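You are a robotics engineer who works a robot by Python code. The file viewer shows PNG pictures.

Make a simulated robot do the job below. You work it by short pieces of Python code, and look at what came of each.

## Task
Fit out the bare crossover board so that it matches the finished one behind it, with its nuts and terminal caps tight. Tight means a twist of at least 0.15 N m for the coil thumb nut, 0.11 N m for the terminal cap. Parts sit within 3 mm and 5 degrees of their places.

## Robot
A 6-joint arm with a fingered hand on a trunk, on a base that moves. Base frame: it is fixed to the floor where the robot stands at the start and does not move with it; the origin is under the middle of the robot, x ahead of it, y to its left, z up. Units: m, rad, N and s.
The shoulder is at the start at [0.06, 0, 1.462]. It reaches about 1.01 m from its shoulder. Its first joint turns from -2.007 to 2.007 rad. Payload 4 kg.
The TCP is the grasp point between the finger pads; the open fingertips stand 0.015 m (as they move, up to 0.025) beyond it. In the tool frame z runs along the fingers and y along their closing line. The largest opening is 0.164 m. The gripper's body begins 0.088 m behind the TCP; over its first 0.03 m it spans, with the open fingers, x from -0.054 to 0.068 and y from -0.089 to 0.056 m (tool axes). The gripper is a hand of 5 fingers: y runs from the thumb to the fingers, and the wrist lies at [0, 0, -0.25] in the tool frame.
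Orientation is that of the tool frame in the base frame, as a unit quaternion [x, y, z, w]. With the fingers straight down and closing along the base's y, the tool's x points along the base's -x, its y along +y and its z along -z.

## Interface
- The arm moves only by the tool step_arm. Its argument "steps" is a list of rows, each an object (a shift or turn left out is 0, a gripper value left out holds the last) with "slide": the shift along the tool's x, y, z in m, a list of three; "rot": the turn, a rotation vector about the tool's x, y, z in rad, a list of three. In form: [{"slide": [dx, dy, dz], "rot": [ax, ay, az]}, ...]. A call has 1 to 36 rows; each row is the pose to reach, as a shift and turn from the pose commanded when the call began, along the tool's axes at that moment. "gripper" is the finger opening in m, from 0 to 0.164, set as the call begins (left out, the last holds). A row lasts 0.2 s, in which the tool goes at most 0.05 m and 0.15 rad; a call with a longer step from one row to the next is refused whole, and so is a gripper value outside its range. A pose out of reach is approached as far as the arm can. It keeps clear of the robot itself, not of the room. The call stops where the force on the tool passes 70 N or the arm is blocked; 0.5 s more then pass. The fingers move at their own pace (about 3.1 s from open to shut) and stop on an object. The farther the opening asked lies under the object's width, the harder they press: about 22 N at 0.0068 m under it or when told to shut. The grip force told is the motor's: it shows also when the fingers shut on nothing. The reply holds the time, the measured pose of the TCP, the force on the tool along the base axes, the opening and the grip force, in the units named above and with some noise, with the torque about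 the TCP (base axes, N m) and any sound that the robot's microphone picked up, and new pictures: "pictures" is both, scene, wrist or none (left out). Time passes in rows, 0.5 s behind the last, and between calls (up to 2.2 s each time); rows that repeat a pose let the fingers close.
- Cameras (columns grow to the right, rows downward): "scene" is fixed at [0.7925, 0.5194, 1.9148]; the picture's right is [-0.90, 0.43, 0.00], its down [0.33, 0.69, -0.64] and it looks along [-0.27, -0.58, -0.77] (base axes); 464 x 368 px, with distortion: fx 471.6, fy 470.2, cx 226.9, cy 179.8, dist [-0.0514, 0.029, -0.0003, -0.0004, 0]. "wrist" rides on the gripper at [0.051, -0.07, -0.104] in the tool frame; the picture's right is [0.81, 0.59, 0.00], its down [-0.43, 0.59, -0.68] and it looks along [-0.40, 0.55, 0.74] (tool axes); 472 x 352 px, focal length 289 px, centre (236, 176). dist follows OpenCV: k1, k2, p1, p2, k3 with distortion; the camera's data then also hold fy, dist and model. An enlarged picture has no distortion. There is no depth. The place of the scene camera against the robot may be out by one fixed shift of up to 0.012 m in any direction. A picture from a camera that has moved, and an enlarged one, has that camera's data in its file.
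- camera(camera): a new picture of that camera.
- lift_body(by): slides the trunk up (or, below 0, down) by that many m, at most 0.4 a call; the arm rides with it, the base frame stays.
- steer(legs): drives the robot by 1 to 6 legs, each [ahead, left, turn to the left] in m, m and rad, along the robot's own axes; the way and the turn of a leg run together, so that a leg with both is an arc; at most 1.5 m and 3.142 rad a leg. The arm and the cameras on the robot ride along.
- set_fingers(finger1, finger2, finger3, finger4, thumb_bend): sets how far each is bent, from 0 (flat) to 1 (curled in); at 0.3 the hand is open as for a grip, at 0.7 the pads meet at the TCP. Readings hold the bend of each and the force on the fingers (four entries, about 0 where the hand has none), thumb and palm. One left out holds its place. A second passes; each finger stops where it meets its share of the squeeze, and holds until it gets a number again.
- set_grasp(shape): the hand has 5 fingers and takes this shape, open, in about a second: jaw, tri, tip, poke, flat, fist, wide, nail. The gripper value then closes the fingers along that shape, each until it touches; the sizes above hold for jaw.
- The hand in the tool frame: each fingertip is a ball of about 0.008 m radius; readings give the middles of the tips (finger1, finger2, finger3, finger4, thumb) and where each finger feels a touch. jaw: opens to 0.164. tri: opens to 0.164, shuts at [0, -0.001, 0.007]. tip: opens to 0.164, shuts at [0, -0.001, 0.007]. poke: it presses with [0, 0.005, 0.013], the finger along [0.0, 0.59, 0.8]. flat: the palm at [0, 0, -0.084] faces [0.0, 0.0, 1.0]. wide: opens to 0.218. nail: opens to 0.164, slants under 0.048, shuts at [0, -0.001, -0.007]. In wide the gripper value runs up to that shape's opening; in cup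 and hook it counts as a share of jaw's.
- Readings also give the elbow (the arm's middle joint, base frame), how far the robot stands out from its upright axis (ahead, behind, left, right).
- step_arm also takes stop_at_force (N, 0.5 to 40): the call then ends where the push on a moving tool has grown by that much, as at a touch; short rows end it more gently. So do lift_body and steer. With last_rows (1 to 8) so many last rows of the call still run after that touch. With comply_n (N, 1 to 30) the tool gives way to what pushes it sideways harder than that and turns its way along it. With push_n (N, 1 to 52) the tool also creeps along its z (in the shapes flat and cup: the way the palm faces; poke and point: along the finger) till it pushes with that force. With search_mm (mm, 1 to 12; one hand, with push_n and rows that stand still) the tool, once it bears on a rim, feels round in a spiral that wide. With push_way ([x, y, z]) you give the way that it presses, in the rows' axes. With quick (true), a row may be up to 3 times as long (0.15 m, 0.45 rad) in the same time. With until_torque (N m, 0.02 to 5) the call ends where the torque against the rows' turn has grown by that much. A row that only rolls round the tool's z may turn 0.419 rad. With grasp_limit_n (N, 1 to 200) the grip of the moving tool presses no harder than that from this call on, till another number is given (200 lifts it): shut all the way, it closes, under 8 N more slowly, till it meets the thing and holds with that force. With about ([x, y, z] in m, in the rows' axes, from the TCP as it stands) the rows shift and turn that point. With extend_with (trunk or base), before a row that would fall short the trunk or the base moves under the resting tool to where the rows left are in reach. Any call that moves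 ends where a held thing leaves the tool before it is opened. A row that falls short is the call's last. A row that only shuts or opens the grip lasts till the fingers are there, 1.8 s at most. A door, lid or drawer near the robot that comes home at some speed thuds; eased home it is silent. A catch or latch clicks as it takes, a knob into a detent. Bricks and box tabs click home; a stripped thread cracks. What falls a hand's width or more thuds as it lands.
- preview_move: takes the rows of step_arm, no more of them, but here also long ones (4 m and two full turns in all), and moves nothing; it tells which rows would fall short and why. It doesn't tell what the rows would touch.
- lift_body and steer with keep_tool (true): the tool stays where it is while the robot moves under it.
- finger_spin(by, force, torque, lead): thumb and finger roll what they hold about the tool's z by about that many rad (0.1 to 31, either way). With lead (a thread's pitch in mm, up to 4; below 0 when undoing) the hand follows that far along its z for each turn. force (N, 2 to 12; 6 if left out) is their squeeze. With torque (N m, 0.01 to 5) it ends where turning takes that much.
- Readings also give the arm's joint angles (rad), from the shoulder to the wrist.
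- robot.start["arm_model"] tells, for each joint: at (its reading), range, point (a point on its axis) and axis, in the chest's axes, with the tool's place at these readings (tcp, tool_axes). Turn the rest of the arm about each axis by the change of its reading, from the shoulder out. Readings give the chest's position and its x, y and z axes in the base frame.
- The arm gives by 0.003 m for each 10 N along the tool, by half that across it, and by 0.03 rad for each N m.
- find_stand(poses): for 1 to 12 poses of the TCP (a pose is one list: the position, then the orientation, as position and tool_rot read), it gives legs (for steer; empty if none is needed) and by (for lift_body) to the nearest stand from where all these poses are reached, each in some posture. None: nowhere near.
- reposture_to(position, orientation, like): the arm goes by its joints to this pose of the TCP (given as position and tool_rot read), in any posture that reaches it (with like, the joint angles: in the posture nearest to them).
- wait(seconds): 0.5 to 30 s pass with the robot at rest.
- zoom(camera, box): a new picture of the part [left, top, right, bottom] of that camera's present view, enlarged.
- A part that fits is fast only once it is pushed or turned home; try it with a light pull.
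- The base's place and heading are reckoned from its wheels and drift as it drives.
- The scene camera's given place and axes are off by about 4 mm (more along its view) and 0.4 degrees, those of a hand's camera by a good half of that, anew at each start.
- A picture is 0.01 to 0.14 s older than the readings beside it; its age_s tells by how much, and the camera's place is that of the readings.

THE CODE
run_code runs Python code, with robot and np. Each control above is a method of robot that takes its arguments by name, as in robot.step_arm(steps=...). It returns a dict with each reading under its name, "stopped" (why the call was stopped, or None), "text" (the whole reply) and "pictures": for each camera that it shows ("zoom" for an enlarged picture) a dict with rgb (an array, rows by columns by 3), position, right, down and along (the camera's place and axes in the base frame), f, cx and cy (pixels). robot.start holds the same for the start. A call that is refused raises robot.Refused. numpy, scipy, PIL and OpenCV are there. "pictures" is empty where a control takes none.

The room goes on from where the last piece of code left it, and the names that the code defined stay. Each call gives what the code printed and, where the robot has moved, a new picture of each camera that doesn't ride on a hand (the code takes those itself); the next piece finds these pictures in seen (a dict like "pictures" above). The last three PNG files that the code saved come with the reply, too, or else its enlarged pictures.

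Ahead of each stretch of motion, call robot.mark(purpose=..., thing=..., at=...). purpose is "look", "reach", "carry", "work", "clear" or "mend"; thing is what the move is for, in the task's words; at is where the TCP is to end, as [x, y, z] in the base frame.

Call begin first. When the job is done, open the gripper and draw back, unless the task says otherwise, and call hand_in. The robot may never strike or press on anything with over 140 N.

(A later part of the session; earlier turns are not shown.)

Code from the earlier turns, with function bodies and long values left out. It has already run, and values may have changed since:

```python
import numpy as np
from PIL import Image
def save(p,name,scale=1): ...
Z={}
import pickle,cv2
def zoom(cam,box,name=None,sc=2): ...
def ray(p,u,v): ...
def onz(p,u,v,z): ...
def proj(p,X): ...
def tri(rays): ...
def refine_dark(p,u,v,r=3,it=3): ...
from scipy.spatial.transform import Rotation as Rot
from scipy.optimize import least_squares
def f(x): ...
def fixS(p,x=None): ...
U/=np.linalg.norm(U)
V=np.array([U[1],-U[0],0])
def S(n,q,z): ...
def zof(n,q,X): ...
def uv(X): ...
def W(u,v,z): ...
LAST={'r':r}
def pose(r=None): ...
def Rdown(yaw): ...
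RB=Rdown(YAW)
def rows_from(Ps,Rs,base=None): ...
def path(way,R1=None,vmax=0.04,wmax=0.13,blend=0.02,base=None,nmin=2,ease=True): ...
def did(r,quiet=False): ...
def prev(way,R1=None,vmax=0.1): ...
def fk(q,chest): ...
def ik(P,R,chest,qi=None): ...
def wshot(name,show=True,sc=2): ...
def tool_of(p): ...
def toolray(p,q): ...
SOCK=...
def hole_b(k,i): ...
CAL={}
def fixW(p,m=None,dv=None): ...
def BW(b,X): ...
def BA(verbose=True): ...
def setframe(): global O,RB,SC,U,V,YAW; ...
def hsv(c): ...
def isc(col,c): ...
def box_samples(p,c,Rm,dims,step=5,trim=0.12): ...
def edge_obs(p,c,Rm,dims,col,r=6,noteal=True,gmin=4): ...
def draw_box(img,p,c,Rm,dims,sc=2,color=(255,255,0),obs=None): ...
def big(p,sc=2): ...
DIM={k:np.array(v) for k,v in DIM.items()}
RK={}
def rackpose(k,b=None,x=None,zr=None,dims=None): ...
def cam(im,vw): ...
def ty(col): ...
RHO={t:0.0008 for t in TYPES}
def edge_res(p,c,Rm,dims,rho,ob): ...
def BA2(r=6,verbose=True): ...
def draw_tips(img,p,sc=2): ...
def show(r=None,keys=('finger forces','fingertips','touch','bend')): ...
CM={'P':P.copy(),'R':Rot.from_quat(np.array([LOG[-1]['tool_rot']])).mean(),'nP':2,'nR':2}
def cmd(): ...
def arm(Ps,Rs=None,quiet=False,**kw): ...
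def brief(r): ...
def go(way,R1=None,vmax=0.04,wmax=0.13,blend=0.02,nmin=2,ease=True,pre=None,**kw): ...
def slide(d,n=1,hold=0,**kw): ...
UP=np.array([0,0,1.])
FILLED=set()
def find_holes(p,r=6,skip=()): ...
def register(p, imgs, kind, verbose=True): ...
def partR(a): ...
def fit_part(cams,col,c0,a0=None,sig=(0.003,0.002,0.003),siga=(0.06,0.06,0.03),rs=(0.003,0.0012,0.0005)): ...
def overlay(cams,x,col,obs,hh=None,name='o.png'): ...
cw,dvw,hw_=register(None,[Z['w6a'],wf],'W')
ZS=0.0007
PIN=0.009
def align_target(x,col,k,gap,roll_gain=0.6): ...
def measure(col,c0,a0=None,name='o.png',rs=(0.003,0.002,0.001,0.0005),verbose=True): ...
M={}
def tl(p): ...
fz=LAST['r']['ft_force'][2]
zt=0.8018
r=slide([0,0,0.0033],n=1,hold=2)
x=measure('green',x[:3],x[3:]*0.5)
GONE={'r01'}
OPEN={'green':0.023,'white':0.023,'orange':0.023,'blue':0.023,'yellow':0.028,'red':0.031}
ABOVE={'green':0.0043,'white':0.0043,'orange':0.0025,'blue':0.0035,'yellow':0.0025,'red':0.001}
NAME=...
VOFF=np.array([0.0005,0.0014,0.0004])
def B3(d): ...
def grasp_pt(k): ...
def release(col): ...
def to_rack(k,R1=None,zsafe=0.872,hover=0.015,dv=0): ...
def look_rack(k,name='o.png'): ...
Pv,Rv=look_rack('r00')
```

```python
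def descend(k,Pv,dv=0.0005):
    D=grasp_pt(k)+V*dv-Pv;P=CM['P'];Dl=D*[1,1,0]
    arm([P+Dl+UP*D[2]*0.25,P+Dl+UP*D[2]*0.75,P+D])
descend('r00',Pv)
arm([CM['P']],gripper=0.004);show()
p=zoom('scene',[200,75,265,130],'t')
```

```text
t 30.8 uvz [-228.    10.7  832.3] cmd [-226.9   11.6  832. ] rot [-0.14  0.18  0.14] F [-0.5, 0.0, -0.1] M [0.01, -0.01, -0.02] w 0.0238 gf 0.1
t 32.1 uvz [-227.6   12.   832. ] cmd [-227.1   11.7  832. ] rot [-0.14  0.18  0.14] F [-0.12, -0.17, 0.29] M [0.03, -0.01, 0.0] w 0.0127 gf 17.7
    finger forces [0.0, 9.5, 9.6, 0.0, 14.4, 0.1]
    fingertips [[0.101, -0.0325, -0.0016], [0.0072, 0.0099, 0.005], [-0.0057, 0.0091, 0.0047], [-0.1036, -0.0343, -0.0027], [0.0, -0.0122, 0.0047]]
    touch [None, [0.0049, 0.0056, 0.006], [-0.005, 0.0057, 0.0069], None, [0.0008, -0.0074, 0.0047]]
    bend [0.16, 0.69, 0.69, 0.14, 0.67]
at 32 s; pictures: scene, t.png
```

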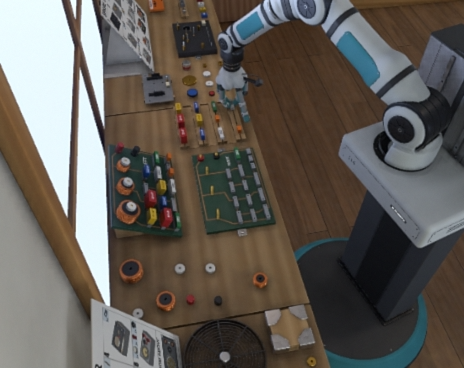

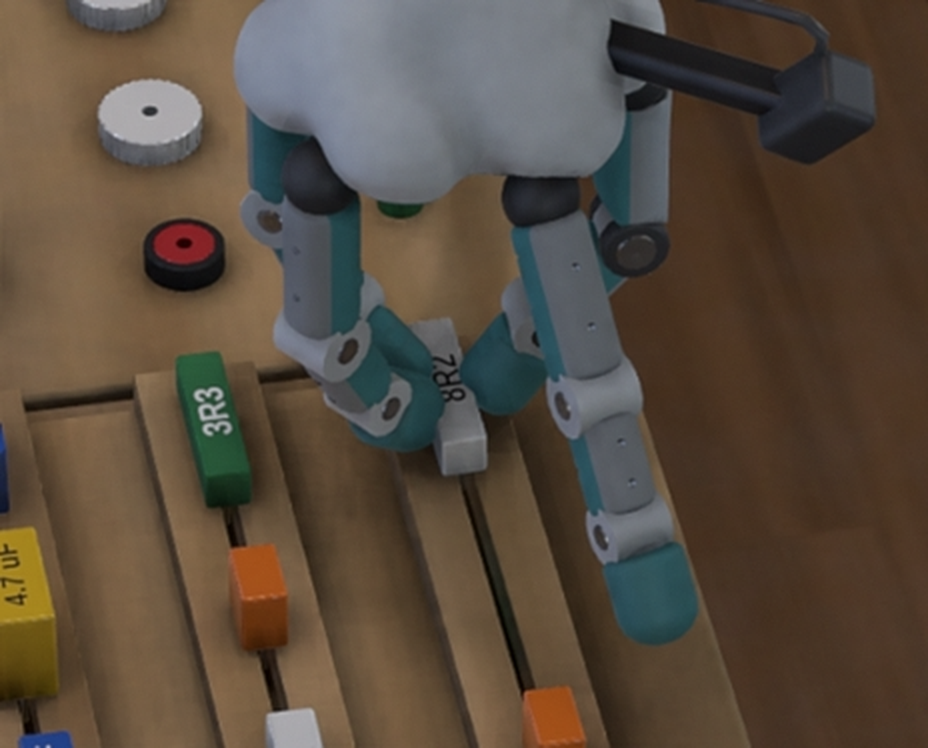

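```python
def inhand(col,zc=0.009,name='o.png'):
    wa=zoom('wrist',[160,65,340,199]);p=fixW(wa);Pv,Rv=tool_of(p)
    x,sd,obs,med=fit_part([p],col,Pv+Rv@np.array([0,0,zc]),sig=(0.002,0.001,0.002),rs=(0.003,0.002,0.001,0.0005))
    print('  in hand',(Rv.T@(x[:3]-Pv)*1000).round(1),np.degrees(x[3:]).round(1),(sd[:3]*1000).round(2),'n',len(obs[0][0]),tl(p))
    img=big(p);draw_box(img,p,x[:3],partR(x[3:]),DIM[col],obs=obs[0]);Image.fromarray(img).save(name);return x
x=inhand('white',0.0105)
```

```text
in hand [-0.4  0.2  9.1] [ 2.9 -0.7  0.6] [0.2  0.16 0.37] n 41 (array([-226.6,   11. ,  833.2]), array([0.13, 0.15, 0.28]))
at 32 s; pictures: o.png
```

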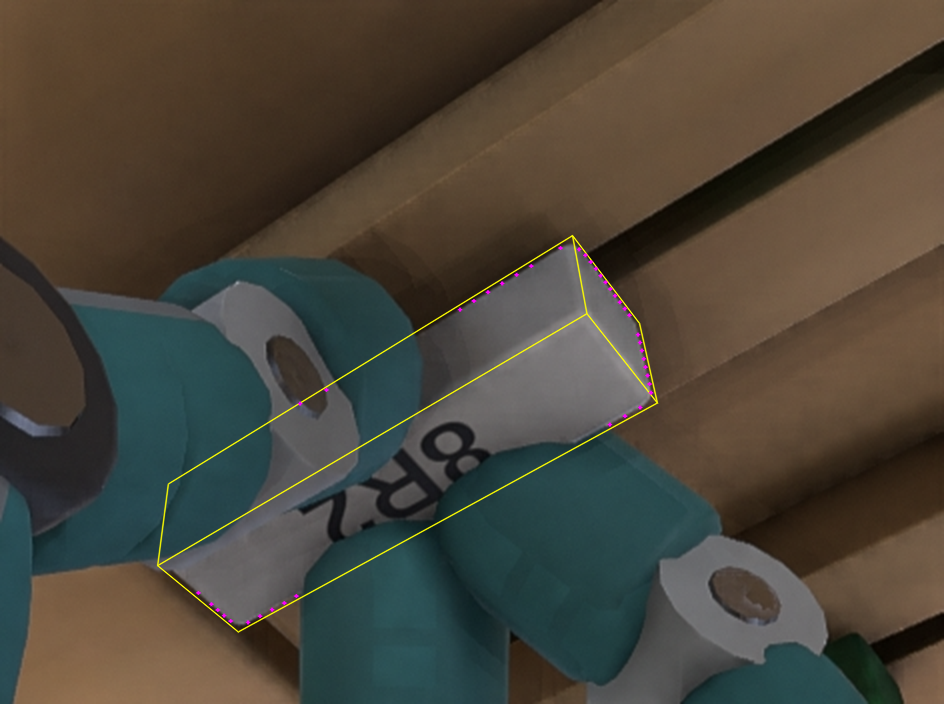

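```python
wa=zoom('wrist',[160,65,340,199]);p=fixW(wa)
ps=fixS(Z['t'],CAL['sc'])
for dz in(0,-0.001,-0.002):
    pw=fixW(wa,None,np.array([0.0005,-0.0009,dz,0,0,0]))
    x,sd,obs,med=fit_part([pw,ps],'white',rackpose('r00')[0]+UP*0.001)
    Pv,Rv=tool_of(pw)
    print(dz,(uv(x[:3])*1000).round(1),np.degrees(x[3:]).round(1),med,(Rv.T@(x[:3]-Pv)*1000).round(1),tl(pw))
print(uv(rackpose('r00')[0]))
overlay([pw,ps],x,'white',obs)
ps=fixS(Z['s5'],CAL['sc']);pw=fixW(Z['w5a'])
x5,sd,obs,med=fit_part([pw,ps],'green',rackpose('r01')[0]+UP*0.001-V*0.001);Pv,Rv=tool_of(pw)
print((uv(x5[:3])*1000).round(1),np.degrees(x5[3:]).round(1),med,(Rv.T@(x5[:3]-Pv)*1000).round(1),tl(pw))
zoom('scene',[222,95,246,118],'t3')
```

```text
0 [-227.5   11.   823.1] [0.4 4.6 1.7] 0.3028571076527878 [-0.2 -0.7 10.1] (array([-227.4,   11.7,  833.2]), array([0.13, 0.15, 0.28]))
-0.001 [-227.5   11.4  823.9] [ 1.2 -1.8  1.2] 0.4227603492306603 [-0.2 -0.3  8.3] (array([-227.4,   11.7,  832.2]), array([0.13, 0.15, 0.28]))
-0.002 [-227.5   11.4  823. ] [ 0.8 -2.1  1.4] 0.4158492197981756 [-0.1 -0.4  8.2] (array([-227.4,   11.7,  831.2]), array([0.13, 0.15, 0.28]))
[-0.2276  0.0101  0.8203]
[-160.2    8.2  821.5] [-0.2  2.8 -0.4] 0.3304225380812803 [-2.   1.1  9.4] (array([-158.2,    7.1,  830.9]), array([ 0.52, -0.13,  0.07]))
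at 32 s; pictures: o.png, t3.png
```

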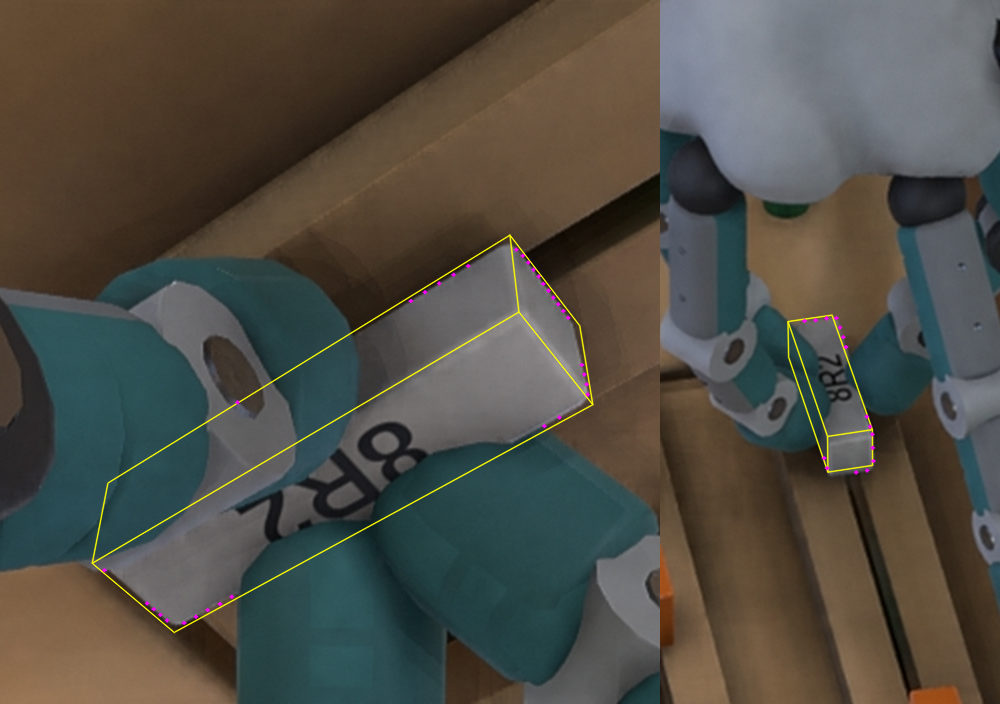

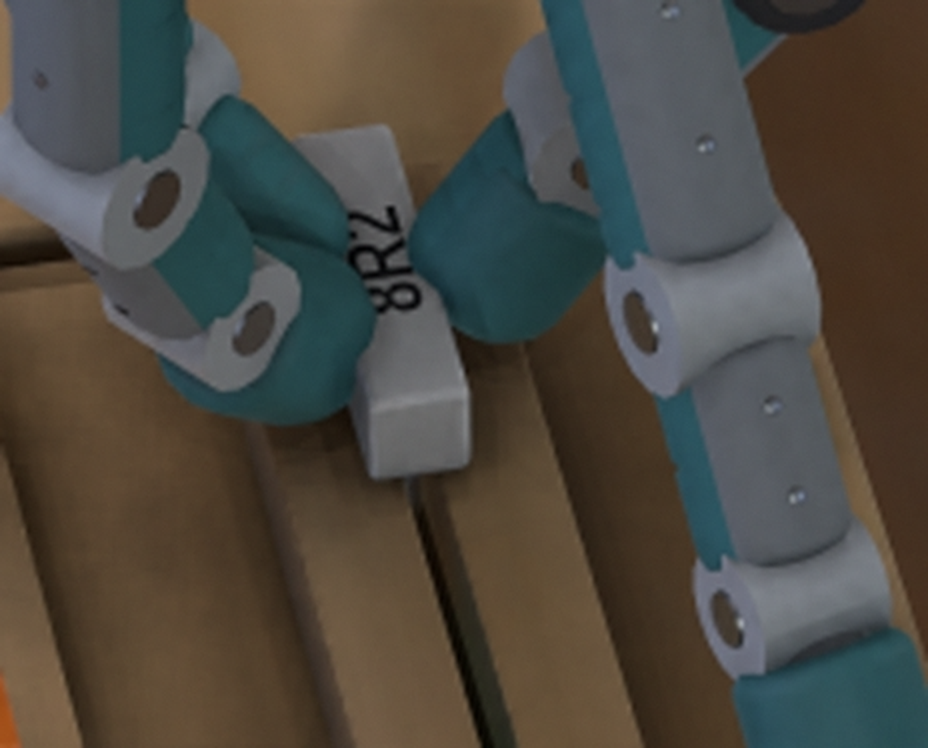

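```python
def carry(k,col,rel,R1=None,zsafe=None,gap=0.007):
    # rel: part centre minus TCP, base frame
    goal=BW(CAL['b'],np.array([SOCK[k][0]/1000,SOCK[k][1]/1000,ZS+DIM[col][2]/2]))-rel+B3(VOFF)
    robot.mark(purpose='carry',thing=NAME[col],at=list(goal))
    tgt=goal+UP*(PIN+gap);P=CM['P']
    zs=max(tgt[2]+0.016,P[2]+0.036,zsafe or 0);a=P.copy();a[2]=zs;b=tgt.copy();b[2]=zs
    Ps,Rs=path([a,b,tgt],CM['R'] if R1 is None else R1,0.04,0.13,0.016,base=(P+UP*0.014,CM['R']))
    arm([P+UP*0.005,P+UP*0.014]+list(Ps)+[Ps[-1]],[CM['R']]*2+Rs+[Rs[-1]])
    return CM['P']+rel-B3(VOFF)
GONE.add('r00')
c0=carry('B1','white',B3([-0.0003,-0.0003,-0.0095]),RB);show()
x=measure('white',c0)
```

```text
t 35.1 uvz [ 82.6  41.8 854.3] cmd [ 82.8  41.7 855.4] rot [-0.14  0.18  0.14] F [-0.3, -0.4, -0.4] M [-0.01, 0.03, 0.01] w 0.0126 gf 17.7
    finger forces [0.0, 9.9, 10.0, 0.0, 15.9, 0.1]
    fingertips [[0.0896, -0.0291, 0.0049], [0.0069, 0.0095, 0.0053], [-0.0057, 0.0091, 0.0047], [-0.0896, -0.0286, 0.0051], [0.0, -0.0122, 0.0047]]
    touch [None, [0.0059, 0.0067, 0.0056], [-0.0051, 0.0054, 0.0063], None, [-0.0004, -0.0076, 0.0045]]
    bend [0.26, 0.69, 0.69, 0.27, 0.67]
  reg W [3, 9] [-0.44 -1.18 -0.3  -0.29  0.7   1.18] rms px 0.1
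  reg S [11] [-0.25 -0.33 -0.05  0.    0.    0.  ] rms px 0.08
  part [ 82.8  41.9 844.8] tip [ 82.7  41.5 830. ] deg [1.72 0.24 0.52] sd [0.09 0.07 0.16] [1.2 0.4 0.3] n [34, 19] med 0.2 rel [  0.    0.2 -10.6]
at 35 s; pictures: scene, o.png
```

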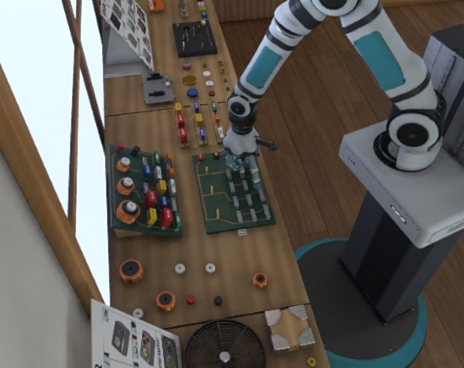

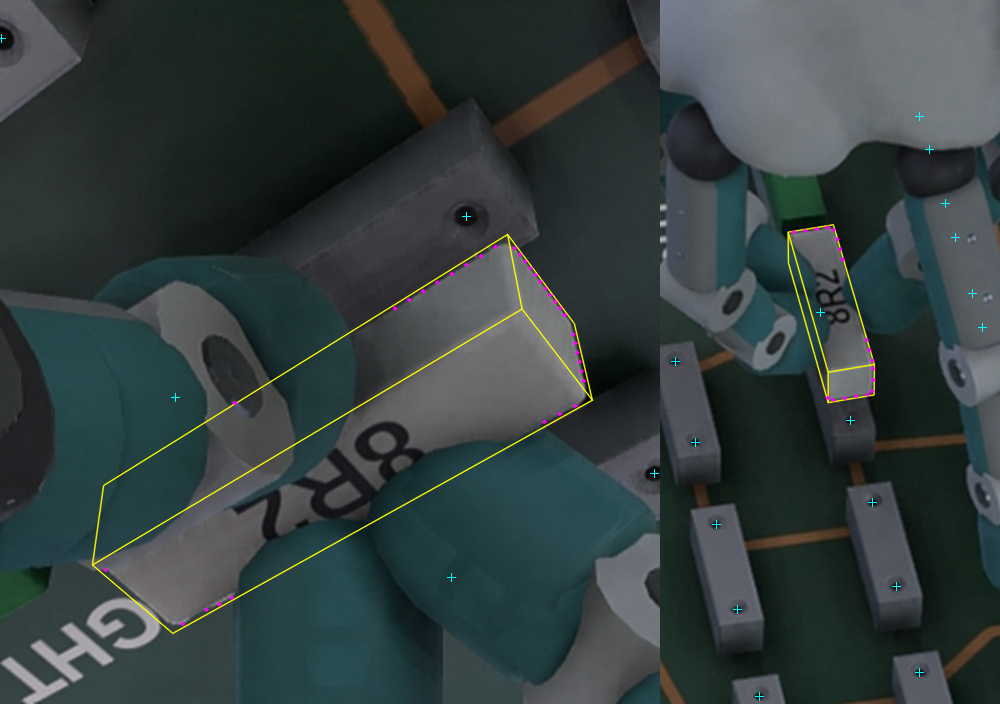

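```python
def pinview(x,col,k,name='pin.png'):
    L=SOCK[k][2]/2000;Rp=partR(x[3:]);h=DIM[col][2]/2
    tip=x[:3]+Rp@np.array([L,0,-h-PIN]);top=x[:3]+Rp@np.array([L,0,-h])
    p=M['cs'][0];q=proj(p,tip);x0,y0=int(q[0])-25,int(q[1])-25
    a=np.array(Image.fromarray(p['rgb']).crop((x0,y0,x0+50,y0+50)).resize((500,500),Image.BICUBIC)).astype(float)
    a=np.clip(a*2.0,0,255).astype(np.uint8);b=a.copy()
    f=lambda X:tuple(((proj(p,X)-[x0,y0])*10).astype(int).tolist())
    cv2.line(b,f(top),f(tip),(255,255,0),1);cv2.drawMarker(b,f(BW(CAL['b'],hole_b(k,1))),(0,255,255),cv2.MARKER_CROSS,14,1)
    Image.fromarray(np.hstack([a,b])).save(name)
def align(x,col,k,gap=0.0015,roll_gain=0.6):
    Pt,Rt=align_target(x,col,k,gap,roll_gain);P,R=cmd();dR=Rt*R.inv()
    c=Pt+dR.apply(x[:3]-P);a=x[3:]*[1-roll_gain,0,0]
    D=Pt-P;arm([P+D*[1,1,0.5],Pt,Pt],[Rt]*3);return c,a
c,a=align(x,'white','B1')
x=measure('white',c,a);pinview(x,'white','B1')
```

```text
t 35.9 uvz [ 82.3  40.3 851.7] cmd [ 82.   39.9 851. ] rot [-1.01  0.38 -0.35] F [0.4, -0.1, 0.0] M [0.03, -0.01, -0.02] w 0.0127 gf 18.2
  reg W [4, 7] [ 0.64 -1.65 -1.18 -0.14  0.88 -1.11] rms px 0.52
  reg S [10] [-0.19 -0.18  0.08  0.    0.    0.  ] rms px 0.1
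  part [ 82.   39.6 840.8] tip [ 82.1  39.2 825.9] deg [ 1.59 -0.5   0.6 ] sd [0.12 0.07 0.16] [1.5 0.5 0.4] n [36, 19] med 0.23 rel [  0.   -0.3 -10.2]
at 36 s; pictures: scene, o.png, pin.png
```

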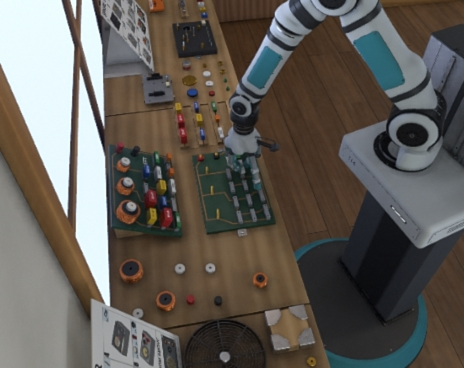

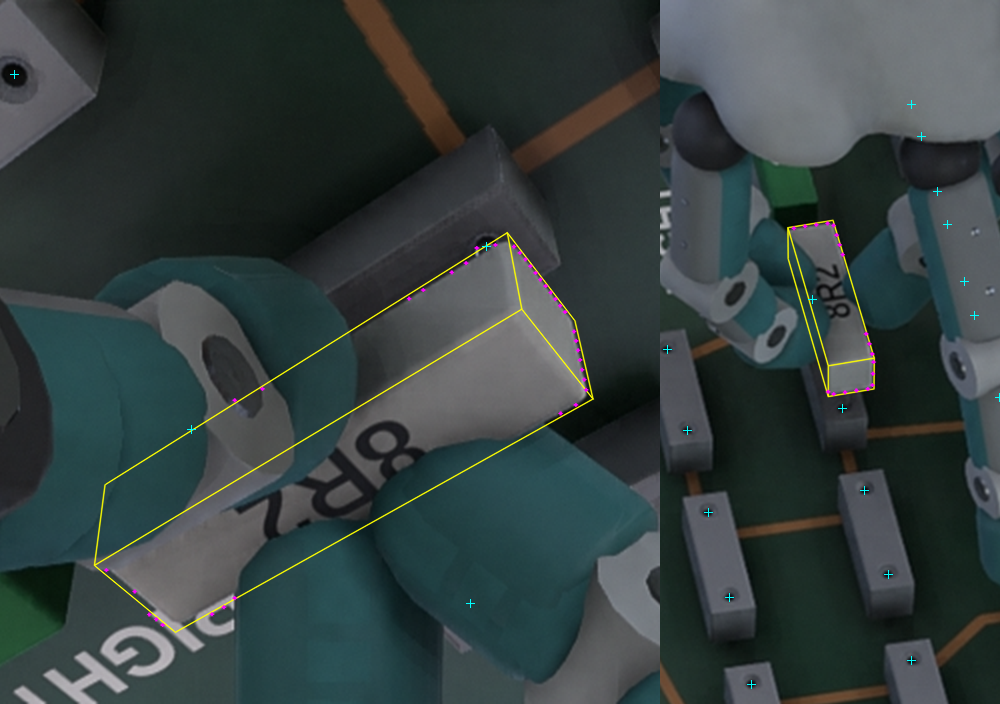

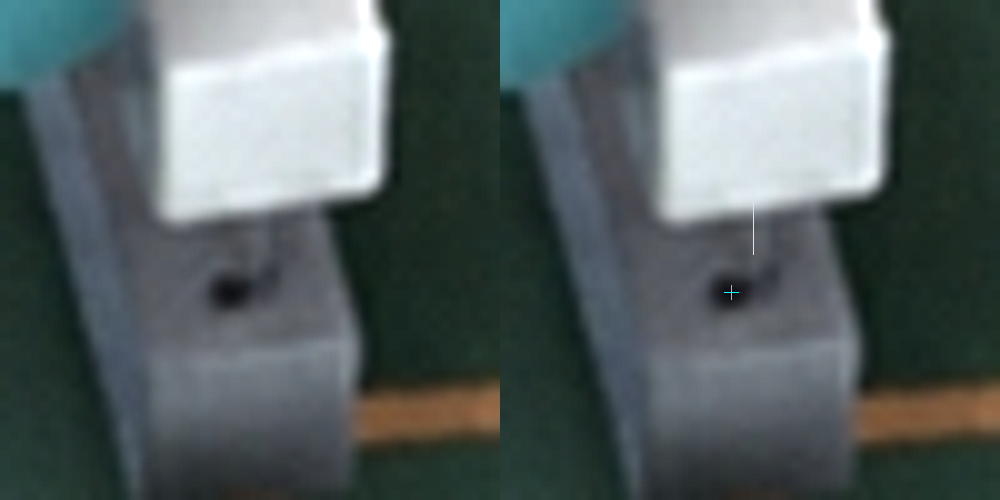

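```python
def enter(x,col,k,extra=(0,0),depth=0.003,roll_gain=0.0):
    Pt,Rt=align_target(x,col,k,0.0012,roll_gain);Pt=Pt+B3([extra[0],extra[1],0])
    Pt[2]=min(Pt[2],CM['P'][2])
    robot.mark(purpose='work',thing=NAME[col],at=list(Pt-UP*(PIN+0.0012)))
    return arm([Pt,Pt-UP*0.0015,Pt-UP*(0.0012+depth)],[Rt]*3)
def press(n=8,F=15):
    r=arm([CM['P']]*n,push_n=F);fz=r['ft_force'][2];CM['P']=CM['P']-UP*fz*0.00042;return r
def seated_c(k,col): return BW(CAL['b'],np.array([SOCK[k][0]/1000,SOCK[k][1]/1000,ZS+0.0003+DIM[col][2]/2]))
r=enter(x,'white','B1',extra=(0,0.0002))
if r['ft_force'][2]<4.5:
    r=press();show()
x=measure('white',seated_c('B1','white'))
```

```text
t 36.9 uvz [ 82.3  41.1 847.3] cmd [ 82.1  41.  846. ] rot [-0.8   0.11 -1.17] F [0.8, 0.3, 2.5] M [-0.02, -0.01, 0.04] w 0.0128 gf 18.0
t 38.8 uvz [ 82.7  41.2 838.4] cmd [ 82.7  41.2 838.4] rot [-1.1  -0.26 -1.17] F [0.18, 0.19, 8.07] M [0.0, 0.01, -0.02] w 0.0132 gf 18.3
    heard: snap
    finger forces [0.0, 10.6, 13.1, 0.0, 20.5, 0.0]
    fingertips [[0.0896, -0.0291, 0.0049], [0.0069, 0.0095, 0.0053], [-0.0062, 0.0091, 0.0051], [-0.0896, -0.0286, 0.0051], [0.0, -0.0122, 0.0047]]
    touch [None, [0.0058, 0.0054, 0.0055], [-0.0061, 0.0046, 0.0076], None, [0.0001, -0.0072, 0.0048]]
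    bend [0.26, 0.7, 0.69, 0.27, 0.67]
  reg W [1, 6] [-0.9  -1.08 -1.09  0.03  0.62 -0.63] rms px 0.11
  reg S [9] [-0.27 -0.28 -0.04  0.    0.    0.  ] rms px 0.13
  part [ 82.3  40.2 830.7] tip [ 82.3  39.5 815.9] deg [ 2.86 -0.2   0.18] sd [0.09 0.08 0.15] [1.4 0.3 0.3] n [30, 19] med 0.12 rel [-0.4 -1.  -1.9]
at 39 s; pictures: scene, o.png
```

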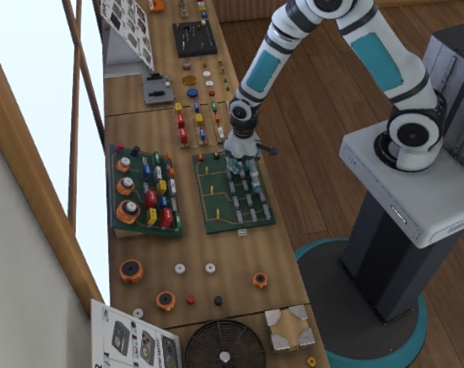

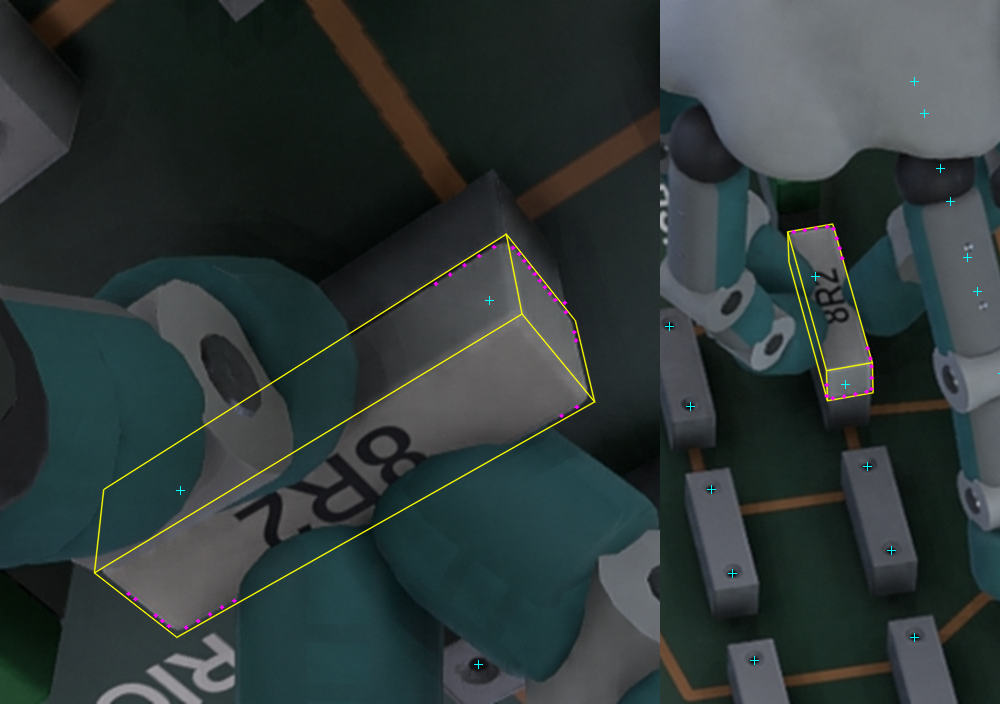

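```python
def pull(col,k,F=3.5):
    fz=LAST['r']['ft_force'][2]
    r=slide([0,0,(fz+F)*0.00048],n=2,hold=1);return r
def finish(col,k):
    r=pull(col,k);ok=r['ft_force'][2]<-1.5
    if ok: FILLED.add(k);release(col)
    return ok
if finish('white','B1'):
    to_rack('r10');Pv,Rv=look_rack('r10')
```

```text
t 39.5 uvz [ 82.9  40.8 840.1] cmd [ 82.7  41.2 840.9] rot [-0.82 -0.06 -1.08] F [-0.1, -0.8, -3.3] M [0.01, 0.0, 0.04] w 0.0132 gf 18.1
t 41.0 uvz [ 84.1  42.  841.5] cmd [ 83.4  41.6 841.2] rot [-0.82 -0.06 -1.08] F [-0.65, 0.22, -1.03] M [0.01, -0.01, 0.0] w 0.0238 gf 0.1
t 43.9 uvz [-227.5   73.2  843.9] cmd [-227.1   73.3  845.2] rot [ 0.18  0.14 -0.03] F [-0.3, -0.1, 1.3] M [0.0, 0.04, -0.05] w 0.0228 gf 0.0
  vis TCP (array([-228.1,   72.6,  844.6]), array([ 0.44, -0.02,  0.19])) to go [  0.7  -0.6 -14.1] dv [-0.5 -1.4 -1.2 -1.   1.9  1. ] n 152 med 0.22
at 44 s; pictures: scene, o.png
```

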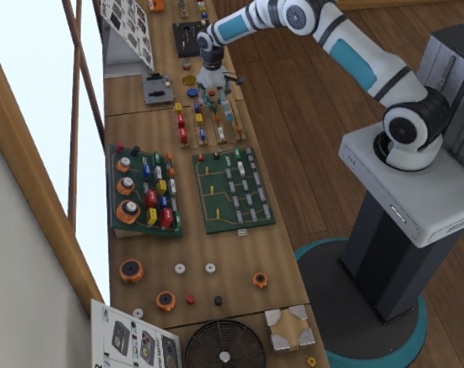

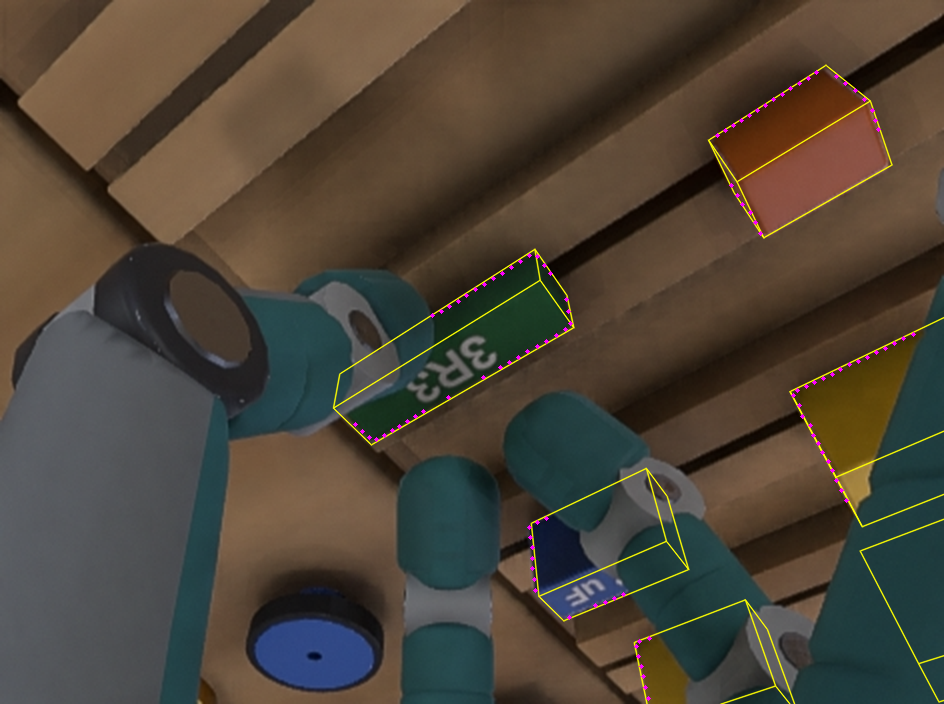

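```python
ABOVE['green']=ABOVE['white']=0.0039
def carry(k,col,rel,R1=None,zsafe=None,gap=0.007,grip=True,nhold=3):
    goal=BW(CAL['b'],np.array([SOCK[k][0]/1000,SOCK[k][1]/1000,ZS+DIM[col][2]/2]))-rel+B3(VOFF)
    robot.mark(purpose='carry',thing=NAME[col],at=list(goal))
    tgt=goal+UP*(PIN+gap);P=CM['P']
    zs=max(tgt[2]+0.016,P[2]+0.036,zsafe or 0);a=P.copy();a[2]=zs;b=tgt.copy();b[2]=zs
    Ps,Rs=path([a,b,tgt],CM['R'] if R1 is None else R1,0.04,0.13,0.016,base=(P+UP*0.014,CM['R']))
    pre=([P]*nhold if grip else [])+[P+UP*0.005,P+UP*0.014]
    print('  rows',len(pre)+len(Ps)+1)
    arm(pre+list(Ps)+[Ps[-1]],[CM['R']]*len(pre)+Rs+[Rs[-1]],**(dict(gripper=0.0) if grip else {}))
    return CM['P']+rel-B3(VOFF)
descend('r10',Pv,dv=0.0002);GONE.add('r10')
c0=carry('C5','green',B3([-0.0003,0.0,-0.009]),RB);show()
x=measure('green',c0);pinview(x,'green','C5')
```

```text
t 45.0 uvz [-226.8   72.2  832.1] cmd [-226.5   72.7  831.1] rot [ 0.18  0.14 -0.03] F [0.6, 0.4, 0.5] M [0.0, -0.01, 0.0] w 0.0228 gf 0.0
  rows 20
t 50.8 uvz [245.4   1.6 855.4] cmd [247.2   1.5 855.3] rot [ 0.09  0.07 -0.03] F [-0.5, 0.0, -0.3] M [0.0, -0.01, 0.0] w 0.0118 gf 17.9
    finger forces [0.1, 10.7, 9.6, 0.0, 17.9, 0.0]
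    fingertips [[0.0929, -0.0302, 0.0041], [0.0072, 0.0096, 0.0063], [-0.0066, 0.01, 0.0058], [-0.0955, -0.0308, 0.0034], [0.0005, -0.0114, 0.0068]]
    touch [None, [0.0061, 0.0053, 0.0062], [-0.0059, 0.0061, 0.0059], None, [-0.0004, -0.0073, 0.0057]]
    bend [0.23, 0.69, 0.69, 0.2, 0.67]
  reg W [3, 5] [-0.09 -0.68 -1.88  0.82  1.11  0.89] rms px 0.11
  reg S [12] [-0.07 -0.02 -0.08  0.    0.    0.  ] rms px 0.1
  part [245.5   2.4 845.1] tip [245.5   2.3 830.2] deg [0.52 0.01 0.49] sd [0.08 0.07 0.15] [1.3 0.4 0.3] n [38, 21] med 0.25 rel [ -1.7   0.9 -10.2]
at 51 s; pictures: scene, o.png, pin.png
```

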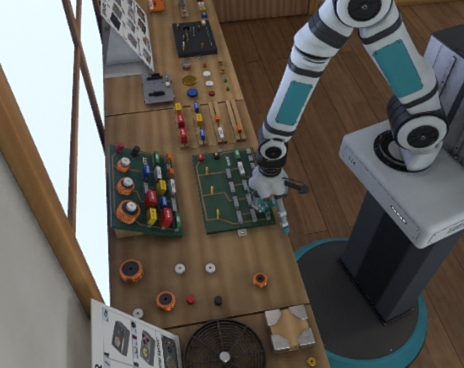

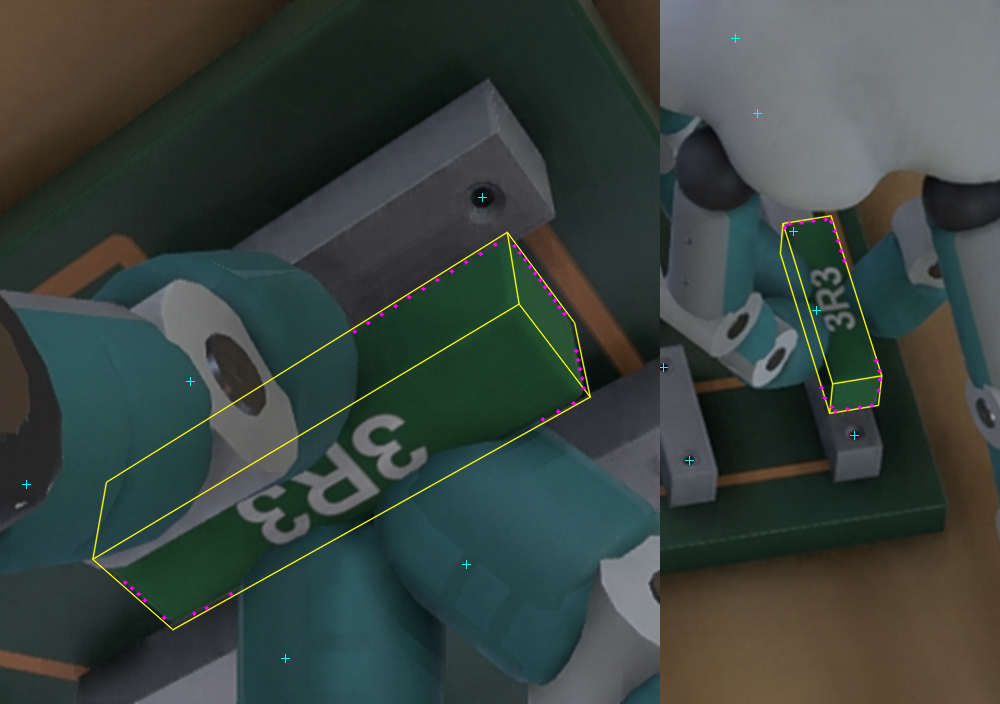

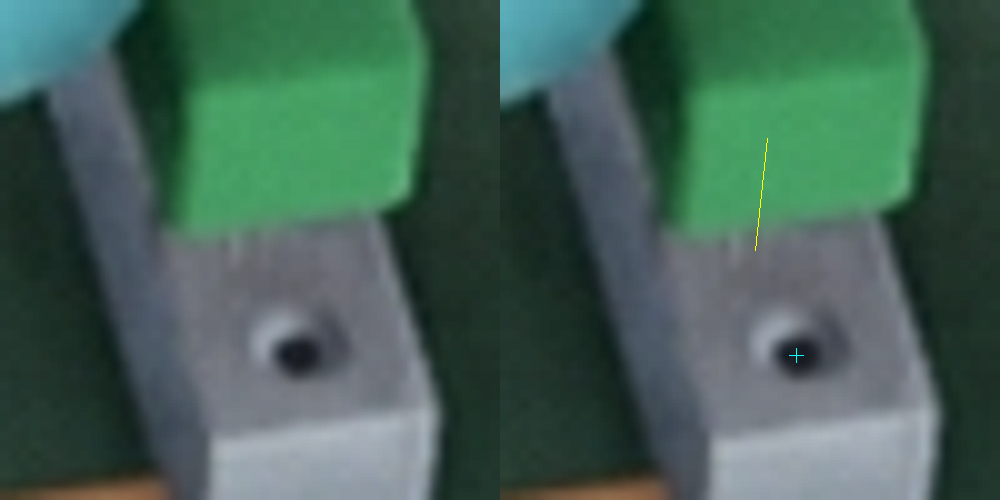

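```python
def align_target(x,col,k,gap,roll_gain=0.6):
    a=x[3:];Rp=partR(a);dead=np.radians([2.0,1.2,0.8])
    want=np.where(np.abs(a)<dead,a,a*[1-roll_gain,0.2,0.1])
    dR=Rot.from_matrix(partR(want)@Rp.T)
    tip=x[:3]+Rp@np.array([0,0,-DIM[col][2]/2-PIN])
    goal=BW(CAL['b'],np.array([SOCK[k][0]/1000,SOCK[k][1]/1000,ZS+gap]))
    M['want']=want
    return goal+dR.apply(CM['P']-tip),dR*CM['R']
def align(x,col,k,gap=0.002,roll_gain=0.6):
    Pt,Rt=align_target(x,col,k,gap,roll_gain);P,R=cmd();dR=Rt*R.inv()
    c=Pt+dR.apply(x[:3]-P);a=M['want']
    D=Pt-P;arm([P+D*[1,1,0.5],Pt],[Rt]*2);return c,a
def tip_err(x,col,k):
    tip=x[:3]+partR(x[3:])@np.array([0,0,-DIM[col][2]/2-PIN]);return (uv(tip)[:2]*1000-np.array(SOCK[k][:2]))
def insert(x,col,k):
    c,a=align(x,col,k);x=measure(col,c,a,verbose=False);pinview(x,col,k)
    e=tip_err(x,col,k);print('  tip error',e.round(2))
    if np.abs(e).max()>2.2 or abs(np.degrees(x[5]))>2: return x,False
    r=enter(x,col,k)
    if r['ft_force'][2]>4.5: return x,False
    r=press();x=measure(col,seated_c(k,col),verbose=False)
    dz=(x[2]-seated_c(k,col)[2])*1000;print('  over seat',round(dz,2))
    return x,('snap' in r['text'] and dz<1.2)
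x,ok=insert(x,'green','C5');print(ok)
```

```text
t 51.5 uvz [248.7  -0.7 851.4] cmd [248.7  -0.8 851.1] rot [ 0.16 -0.02 -0.03] F [-0.2, -0.4, -0.6] M [-0.02, 0.04, 0.01] w 0.0118 gf 18.1
  part [249.5  -2.4 843. ] tip [248.8  -4.  828.3] deg [ 6.19  2.92 -1.77] sd [0.11 0.1  0.19] [1.8 0.5 0.4] n [39, 11] med 0.29 rel [ 0.8 -1.6 -8.1]
  tip error [ 1.8 -4. ]
False
at 52 s; pictures: scene, o.png, pin.png
```

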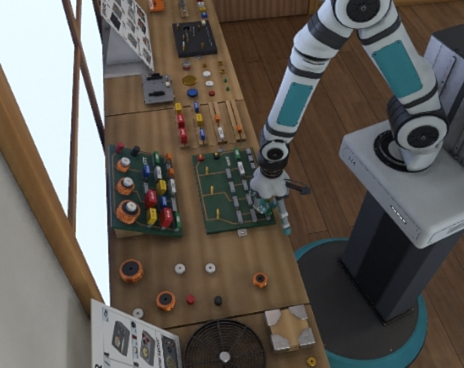

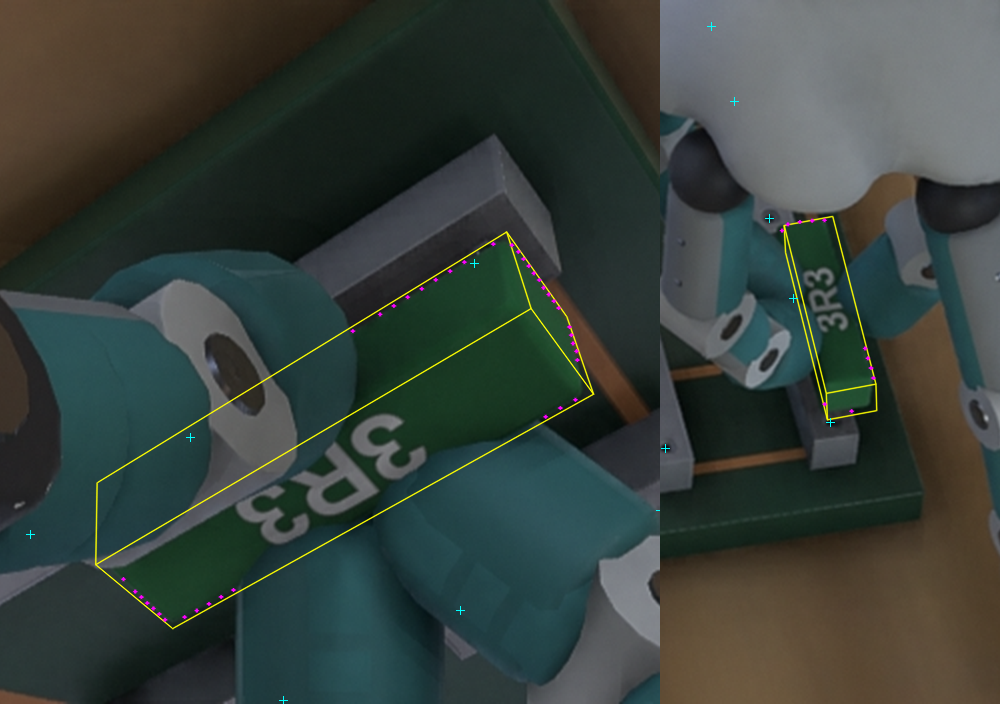

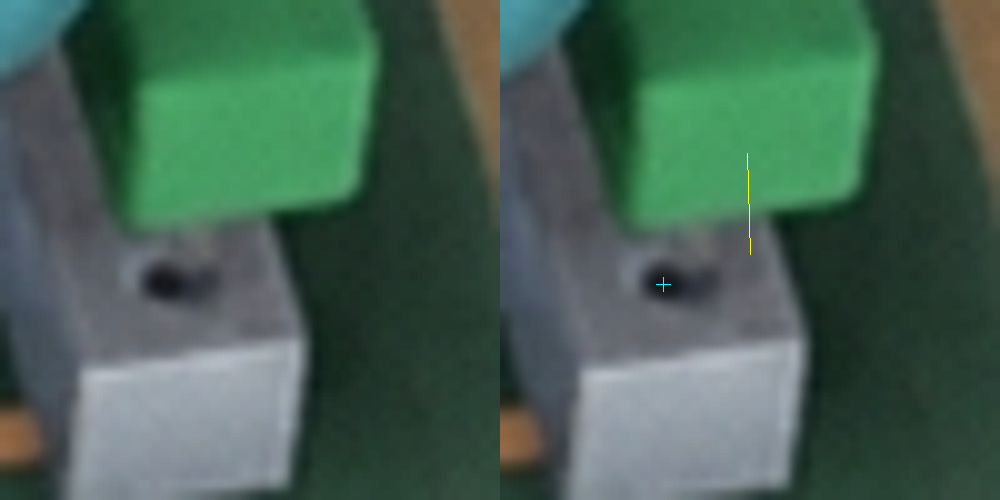

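```python
print(M['dvw']*1000)
x=measure('green',W(0.247,-0.001,0.841));pinview(x,'green','C5')
img=big(M['cw'][1])
for k,i,q in find_holes(M['cw'][1],r=4): cv2.circle(img,(int(q[0]*2),int(q[1]*2)),14,(255,0,255),1)
for k in SOCK:
    for i in(0,1):
        q=proj(M['cw'][1],BW(CAL['b'],hole_b(k,i)))*2
        if np.abs(q).max()<3000: cv2.drawMarker(img,tuple(q.astype(int).tolist()),(0,255,255),cv2.MARKER_CROSS,8,1)
Image.fromarray(img).save('wf.png')
```

```text
[ 0.0217  1.3068  2.8254  0.1396 -1.5742 -0.1935]
  reg W [0, 2] [ 0.02  1.31  2.83  0.14 -1.57 -0.19] rms px 2.5
  reg S [11] [0.01 0.04 0.04 0.   0.   0.  ] rms px 0.08
  part [249.5  -2.2 842.7] tip [248.5  -3.7 827.9] deg [ 5.42  3.94 -2.36] sd [0.12 0.12 0.27] [2.6 0.6 0.4] n [38, 9] med 0.4 rel [ 0.8 -1.4 -8.4]
at 52 s; pictures: o.png, pin.png, wf.png
```

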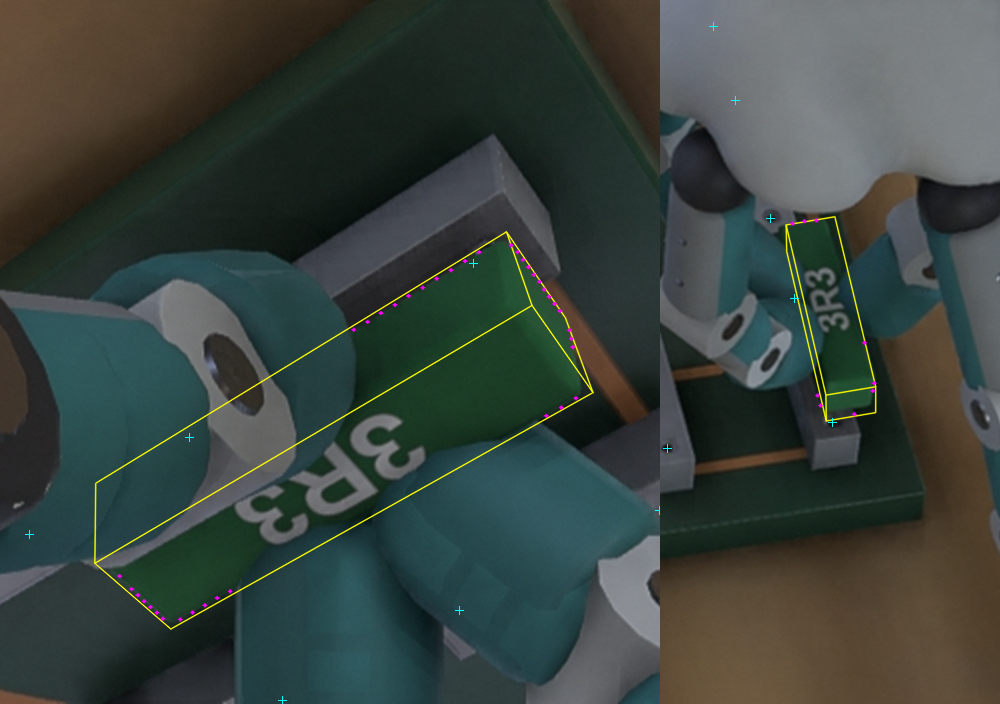

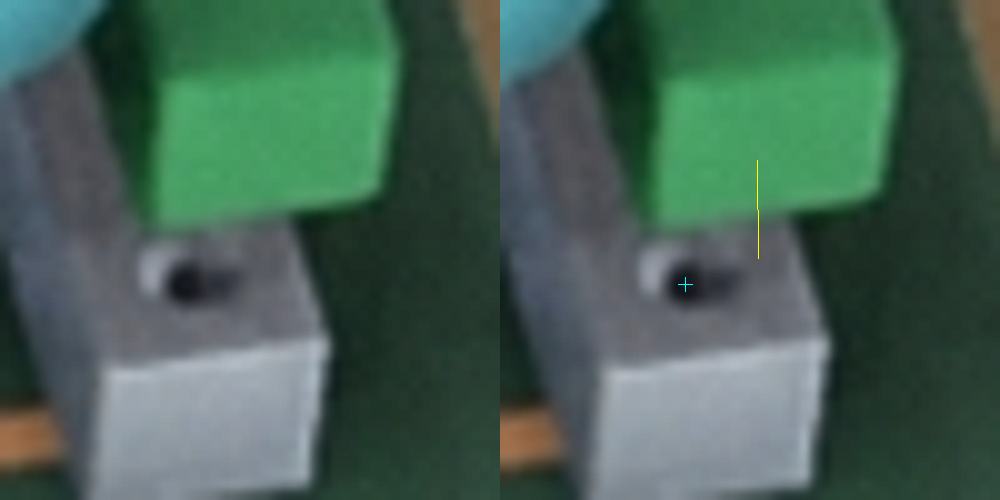

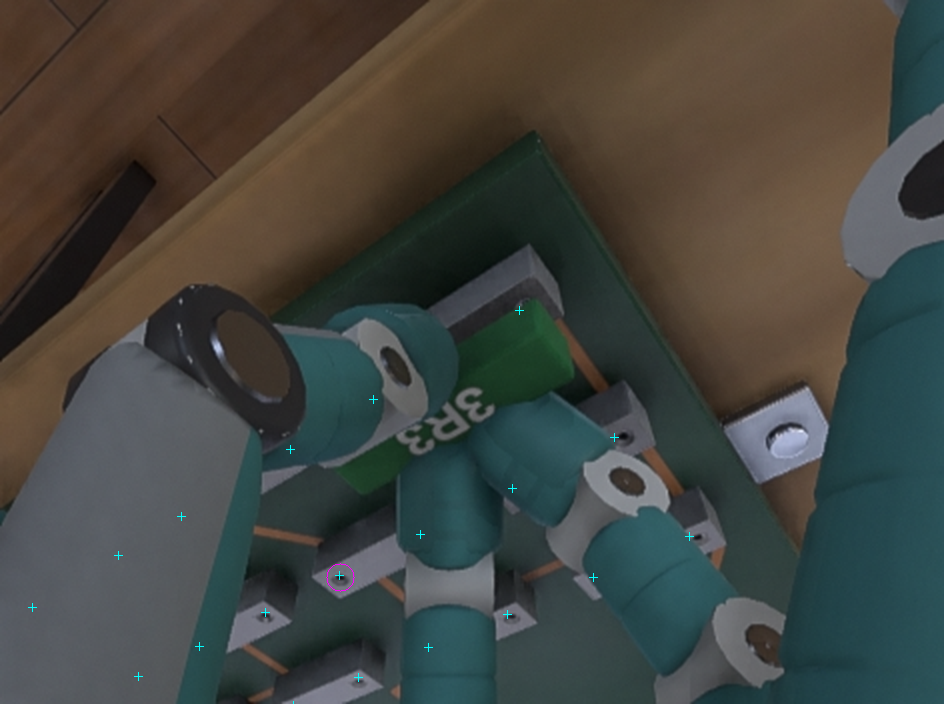

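```python
_isc=isc
def isc(col,c):
    if col=='sock':
        h,s,v=hsv(c).T;return (s<0.33)&(h>205)&(h<320)&(v>0.12)
    if col=='board':
        h,s,v=hsv(c).T;return (h>110)&(h<190)&(s>0.1)&(v<0.42)
    return _isc(col,c)
SD=np.array([0.0105,0.012,0.0115,0.0007]) # extra length, width, height, top over the hole marks
def sockbox(k,sd=None):
    sd=SD if sd is None else sd;u,v,L=SOCK[k]
    return BW(CAL['b'],np.array([u/1000,v/1000,sd[3]-sd[2]/2])),np.c_[U,-V,UP],np.array([L/1000+sd[0],sd[1],sd[2]])
def sock_obs(p,k,r):
    c,Rm,d=sockbox(k);dep=(c-p['position'])@p['along']
    if dep<0.06: return None
    q=proj(p,c)
    if not(-100<q[0]<570 and -100<q[1]<470): return None
    ob=edge_obs(p,c,Rm,d,'sock',r=max(2,int(r*p['f']/dep)),noteal=False,gmin=3)
    if ob is None: return None
    s,q,n=ob;o=q+3*n;C=p['rgb'][np.clip(o[:,1].astype(int),0,p['rgb'].shape[0]-1),np.clip(o[:,0].astype(int),0,p['rgb'].shape[1]-1)]
    keep=isc('board',C)&~(isc('teal',C)&(hsv(C)[:,0]>174))
    if k in FILLED: keep&=s[:,2]<0.9
    return (s[keep],q[keep],n[keep]) if keep.sum()>=4 else None
F0=set(FILLED);FILLED.clear()
ims=[cam('b1','S'),cam('b2','S'),cam('w2a','w2'),cw[1]]
for it in range(2):
    EO=[(p,k,sock_obs(p,k,0.001)) for p in ims for k in SOCK];EO=[e for e in EO if e[2] is not None]
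    def f(sd): return np.concatenate([edge_res(p,*sockbox(k,sd),0.0003,ob) for p,k,ob in EO])
    s=least_squares(f,SD,loss='cauchy',x_scale=0.001);SD=s.x;print(SD*1000,np.median(np.abs(s.fun)),len(s.fun))
FILLED|=F0
DV0=np.array([-0.0001,-0.001,-0.001,0,0,0])
def register(p,imgs,kind,verbose=True):
    base=[fixS(a,CAL['sc']) if kind=='S' else a for a in imgs]
    def mk(a,dv):
        if kind=='W': return fixW(a,None,dv)
        q=dict(a);q['position']=a['position']+dv[:3];return q
    d0=DV0 if kind=='W' else np.zeros(6);dv=d0.copy()
    for rr in((0.0025,0.0012,0.0006) if kind=='W' else (0.001,)):
        hh=[find_holes(mk(a,dv),r=max(2,int(rr*a['f']/(0.15 if kind=='W' else 1.45)))) for a in base]
        EO=[(a,k,sock_obs(mk(a,dv),k,rr)) for a in base for k in SOCK] if kind=='W' else []
        EO=[e for e in EO if e[2] is not None]
        def f(dv):
            cm={id(a):mk(a,dv) for a in base}
            res=[(proj(cm[id(a)],BW(CAL['b'],hole_b(k,i)))-q)/0.5 for a,h in zip(base,hh) for k,i,q in h]
            res+=[edge_res(cm[id(a)],*sockbox(k),0.0003,ob)/1.2 for a,k,ob in EO]
            return np.r_[np.concatenate(res) if res else [],(dv-d0)[:3]/0.001,dv[3:]/0.002]
        s=least_squares(f,dv,loss='soft_l1',x_scale=0.001);s=least_squares(f,s.x,loss='cauchy',x_scale=0.001);dv=s.x
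    if verbose: print('  reg',kind,[len(h) for h in hh],sum(len(e[2][0]) for e in EO),(dv*1000).round(2),'med',round(float(np.median(np.abs(s.fun[:-6]))),2) if len(s.fun)>6 else None)
    return [mk(a,dv) for a in base],dv,hh
x=measure('green',W(0.247,-0.001,0.841));pinview(x,'green','C5')
img=big(M['cw'][1])
for k in SOCK:
    c,Rm,d=sockbox(k)
    if (c-M['cw'][1]['position'])@M['cw'][1]['along']>0.06: draw_box(img,M['cw'][1],c,Rm,d,obs=sock_obs(M['cw'][1],k,0.0006))
Image.fromarray(img).save('wf.png')
```

```text
[10.2573 11.1506 12.1915  1.3052] 0.14339913545008587 929
[10.1898 11.1346 12.2104  1.3316] 0.1416889630717743 922
  reg W [0, 2] 159 [ 1.14 -1.57 -0.08  1.21 -0.44  0.36] med 0.09
  reg S [11] 0 [0.01 0.02 0.01 0.   0.   0.  ] med 0.11
  part [247.4  -1.4 841.3] tip [247.4  -1.4 826.5] deg [0.16 0.01 0.38] sd [0.08 0.08 0.16] [1.3 0.3 0.3] n [38, 17] med 0.19 rel [-1.3 -0.6 -9.8]
at 52 s; pictures: o.png, pin.png, wf.png
```

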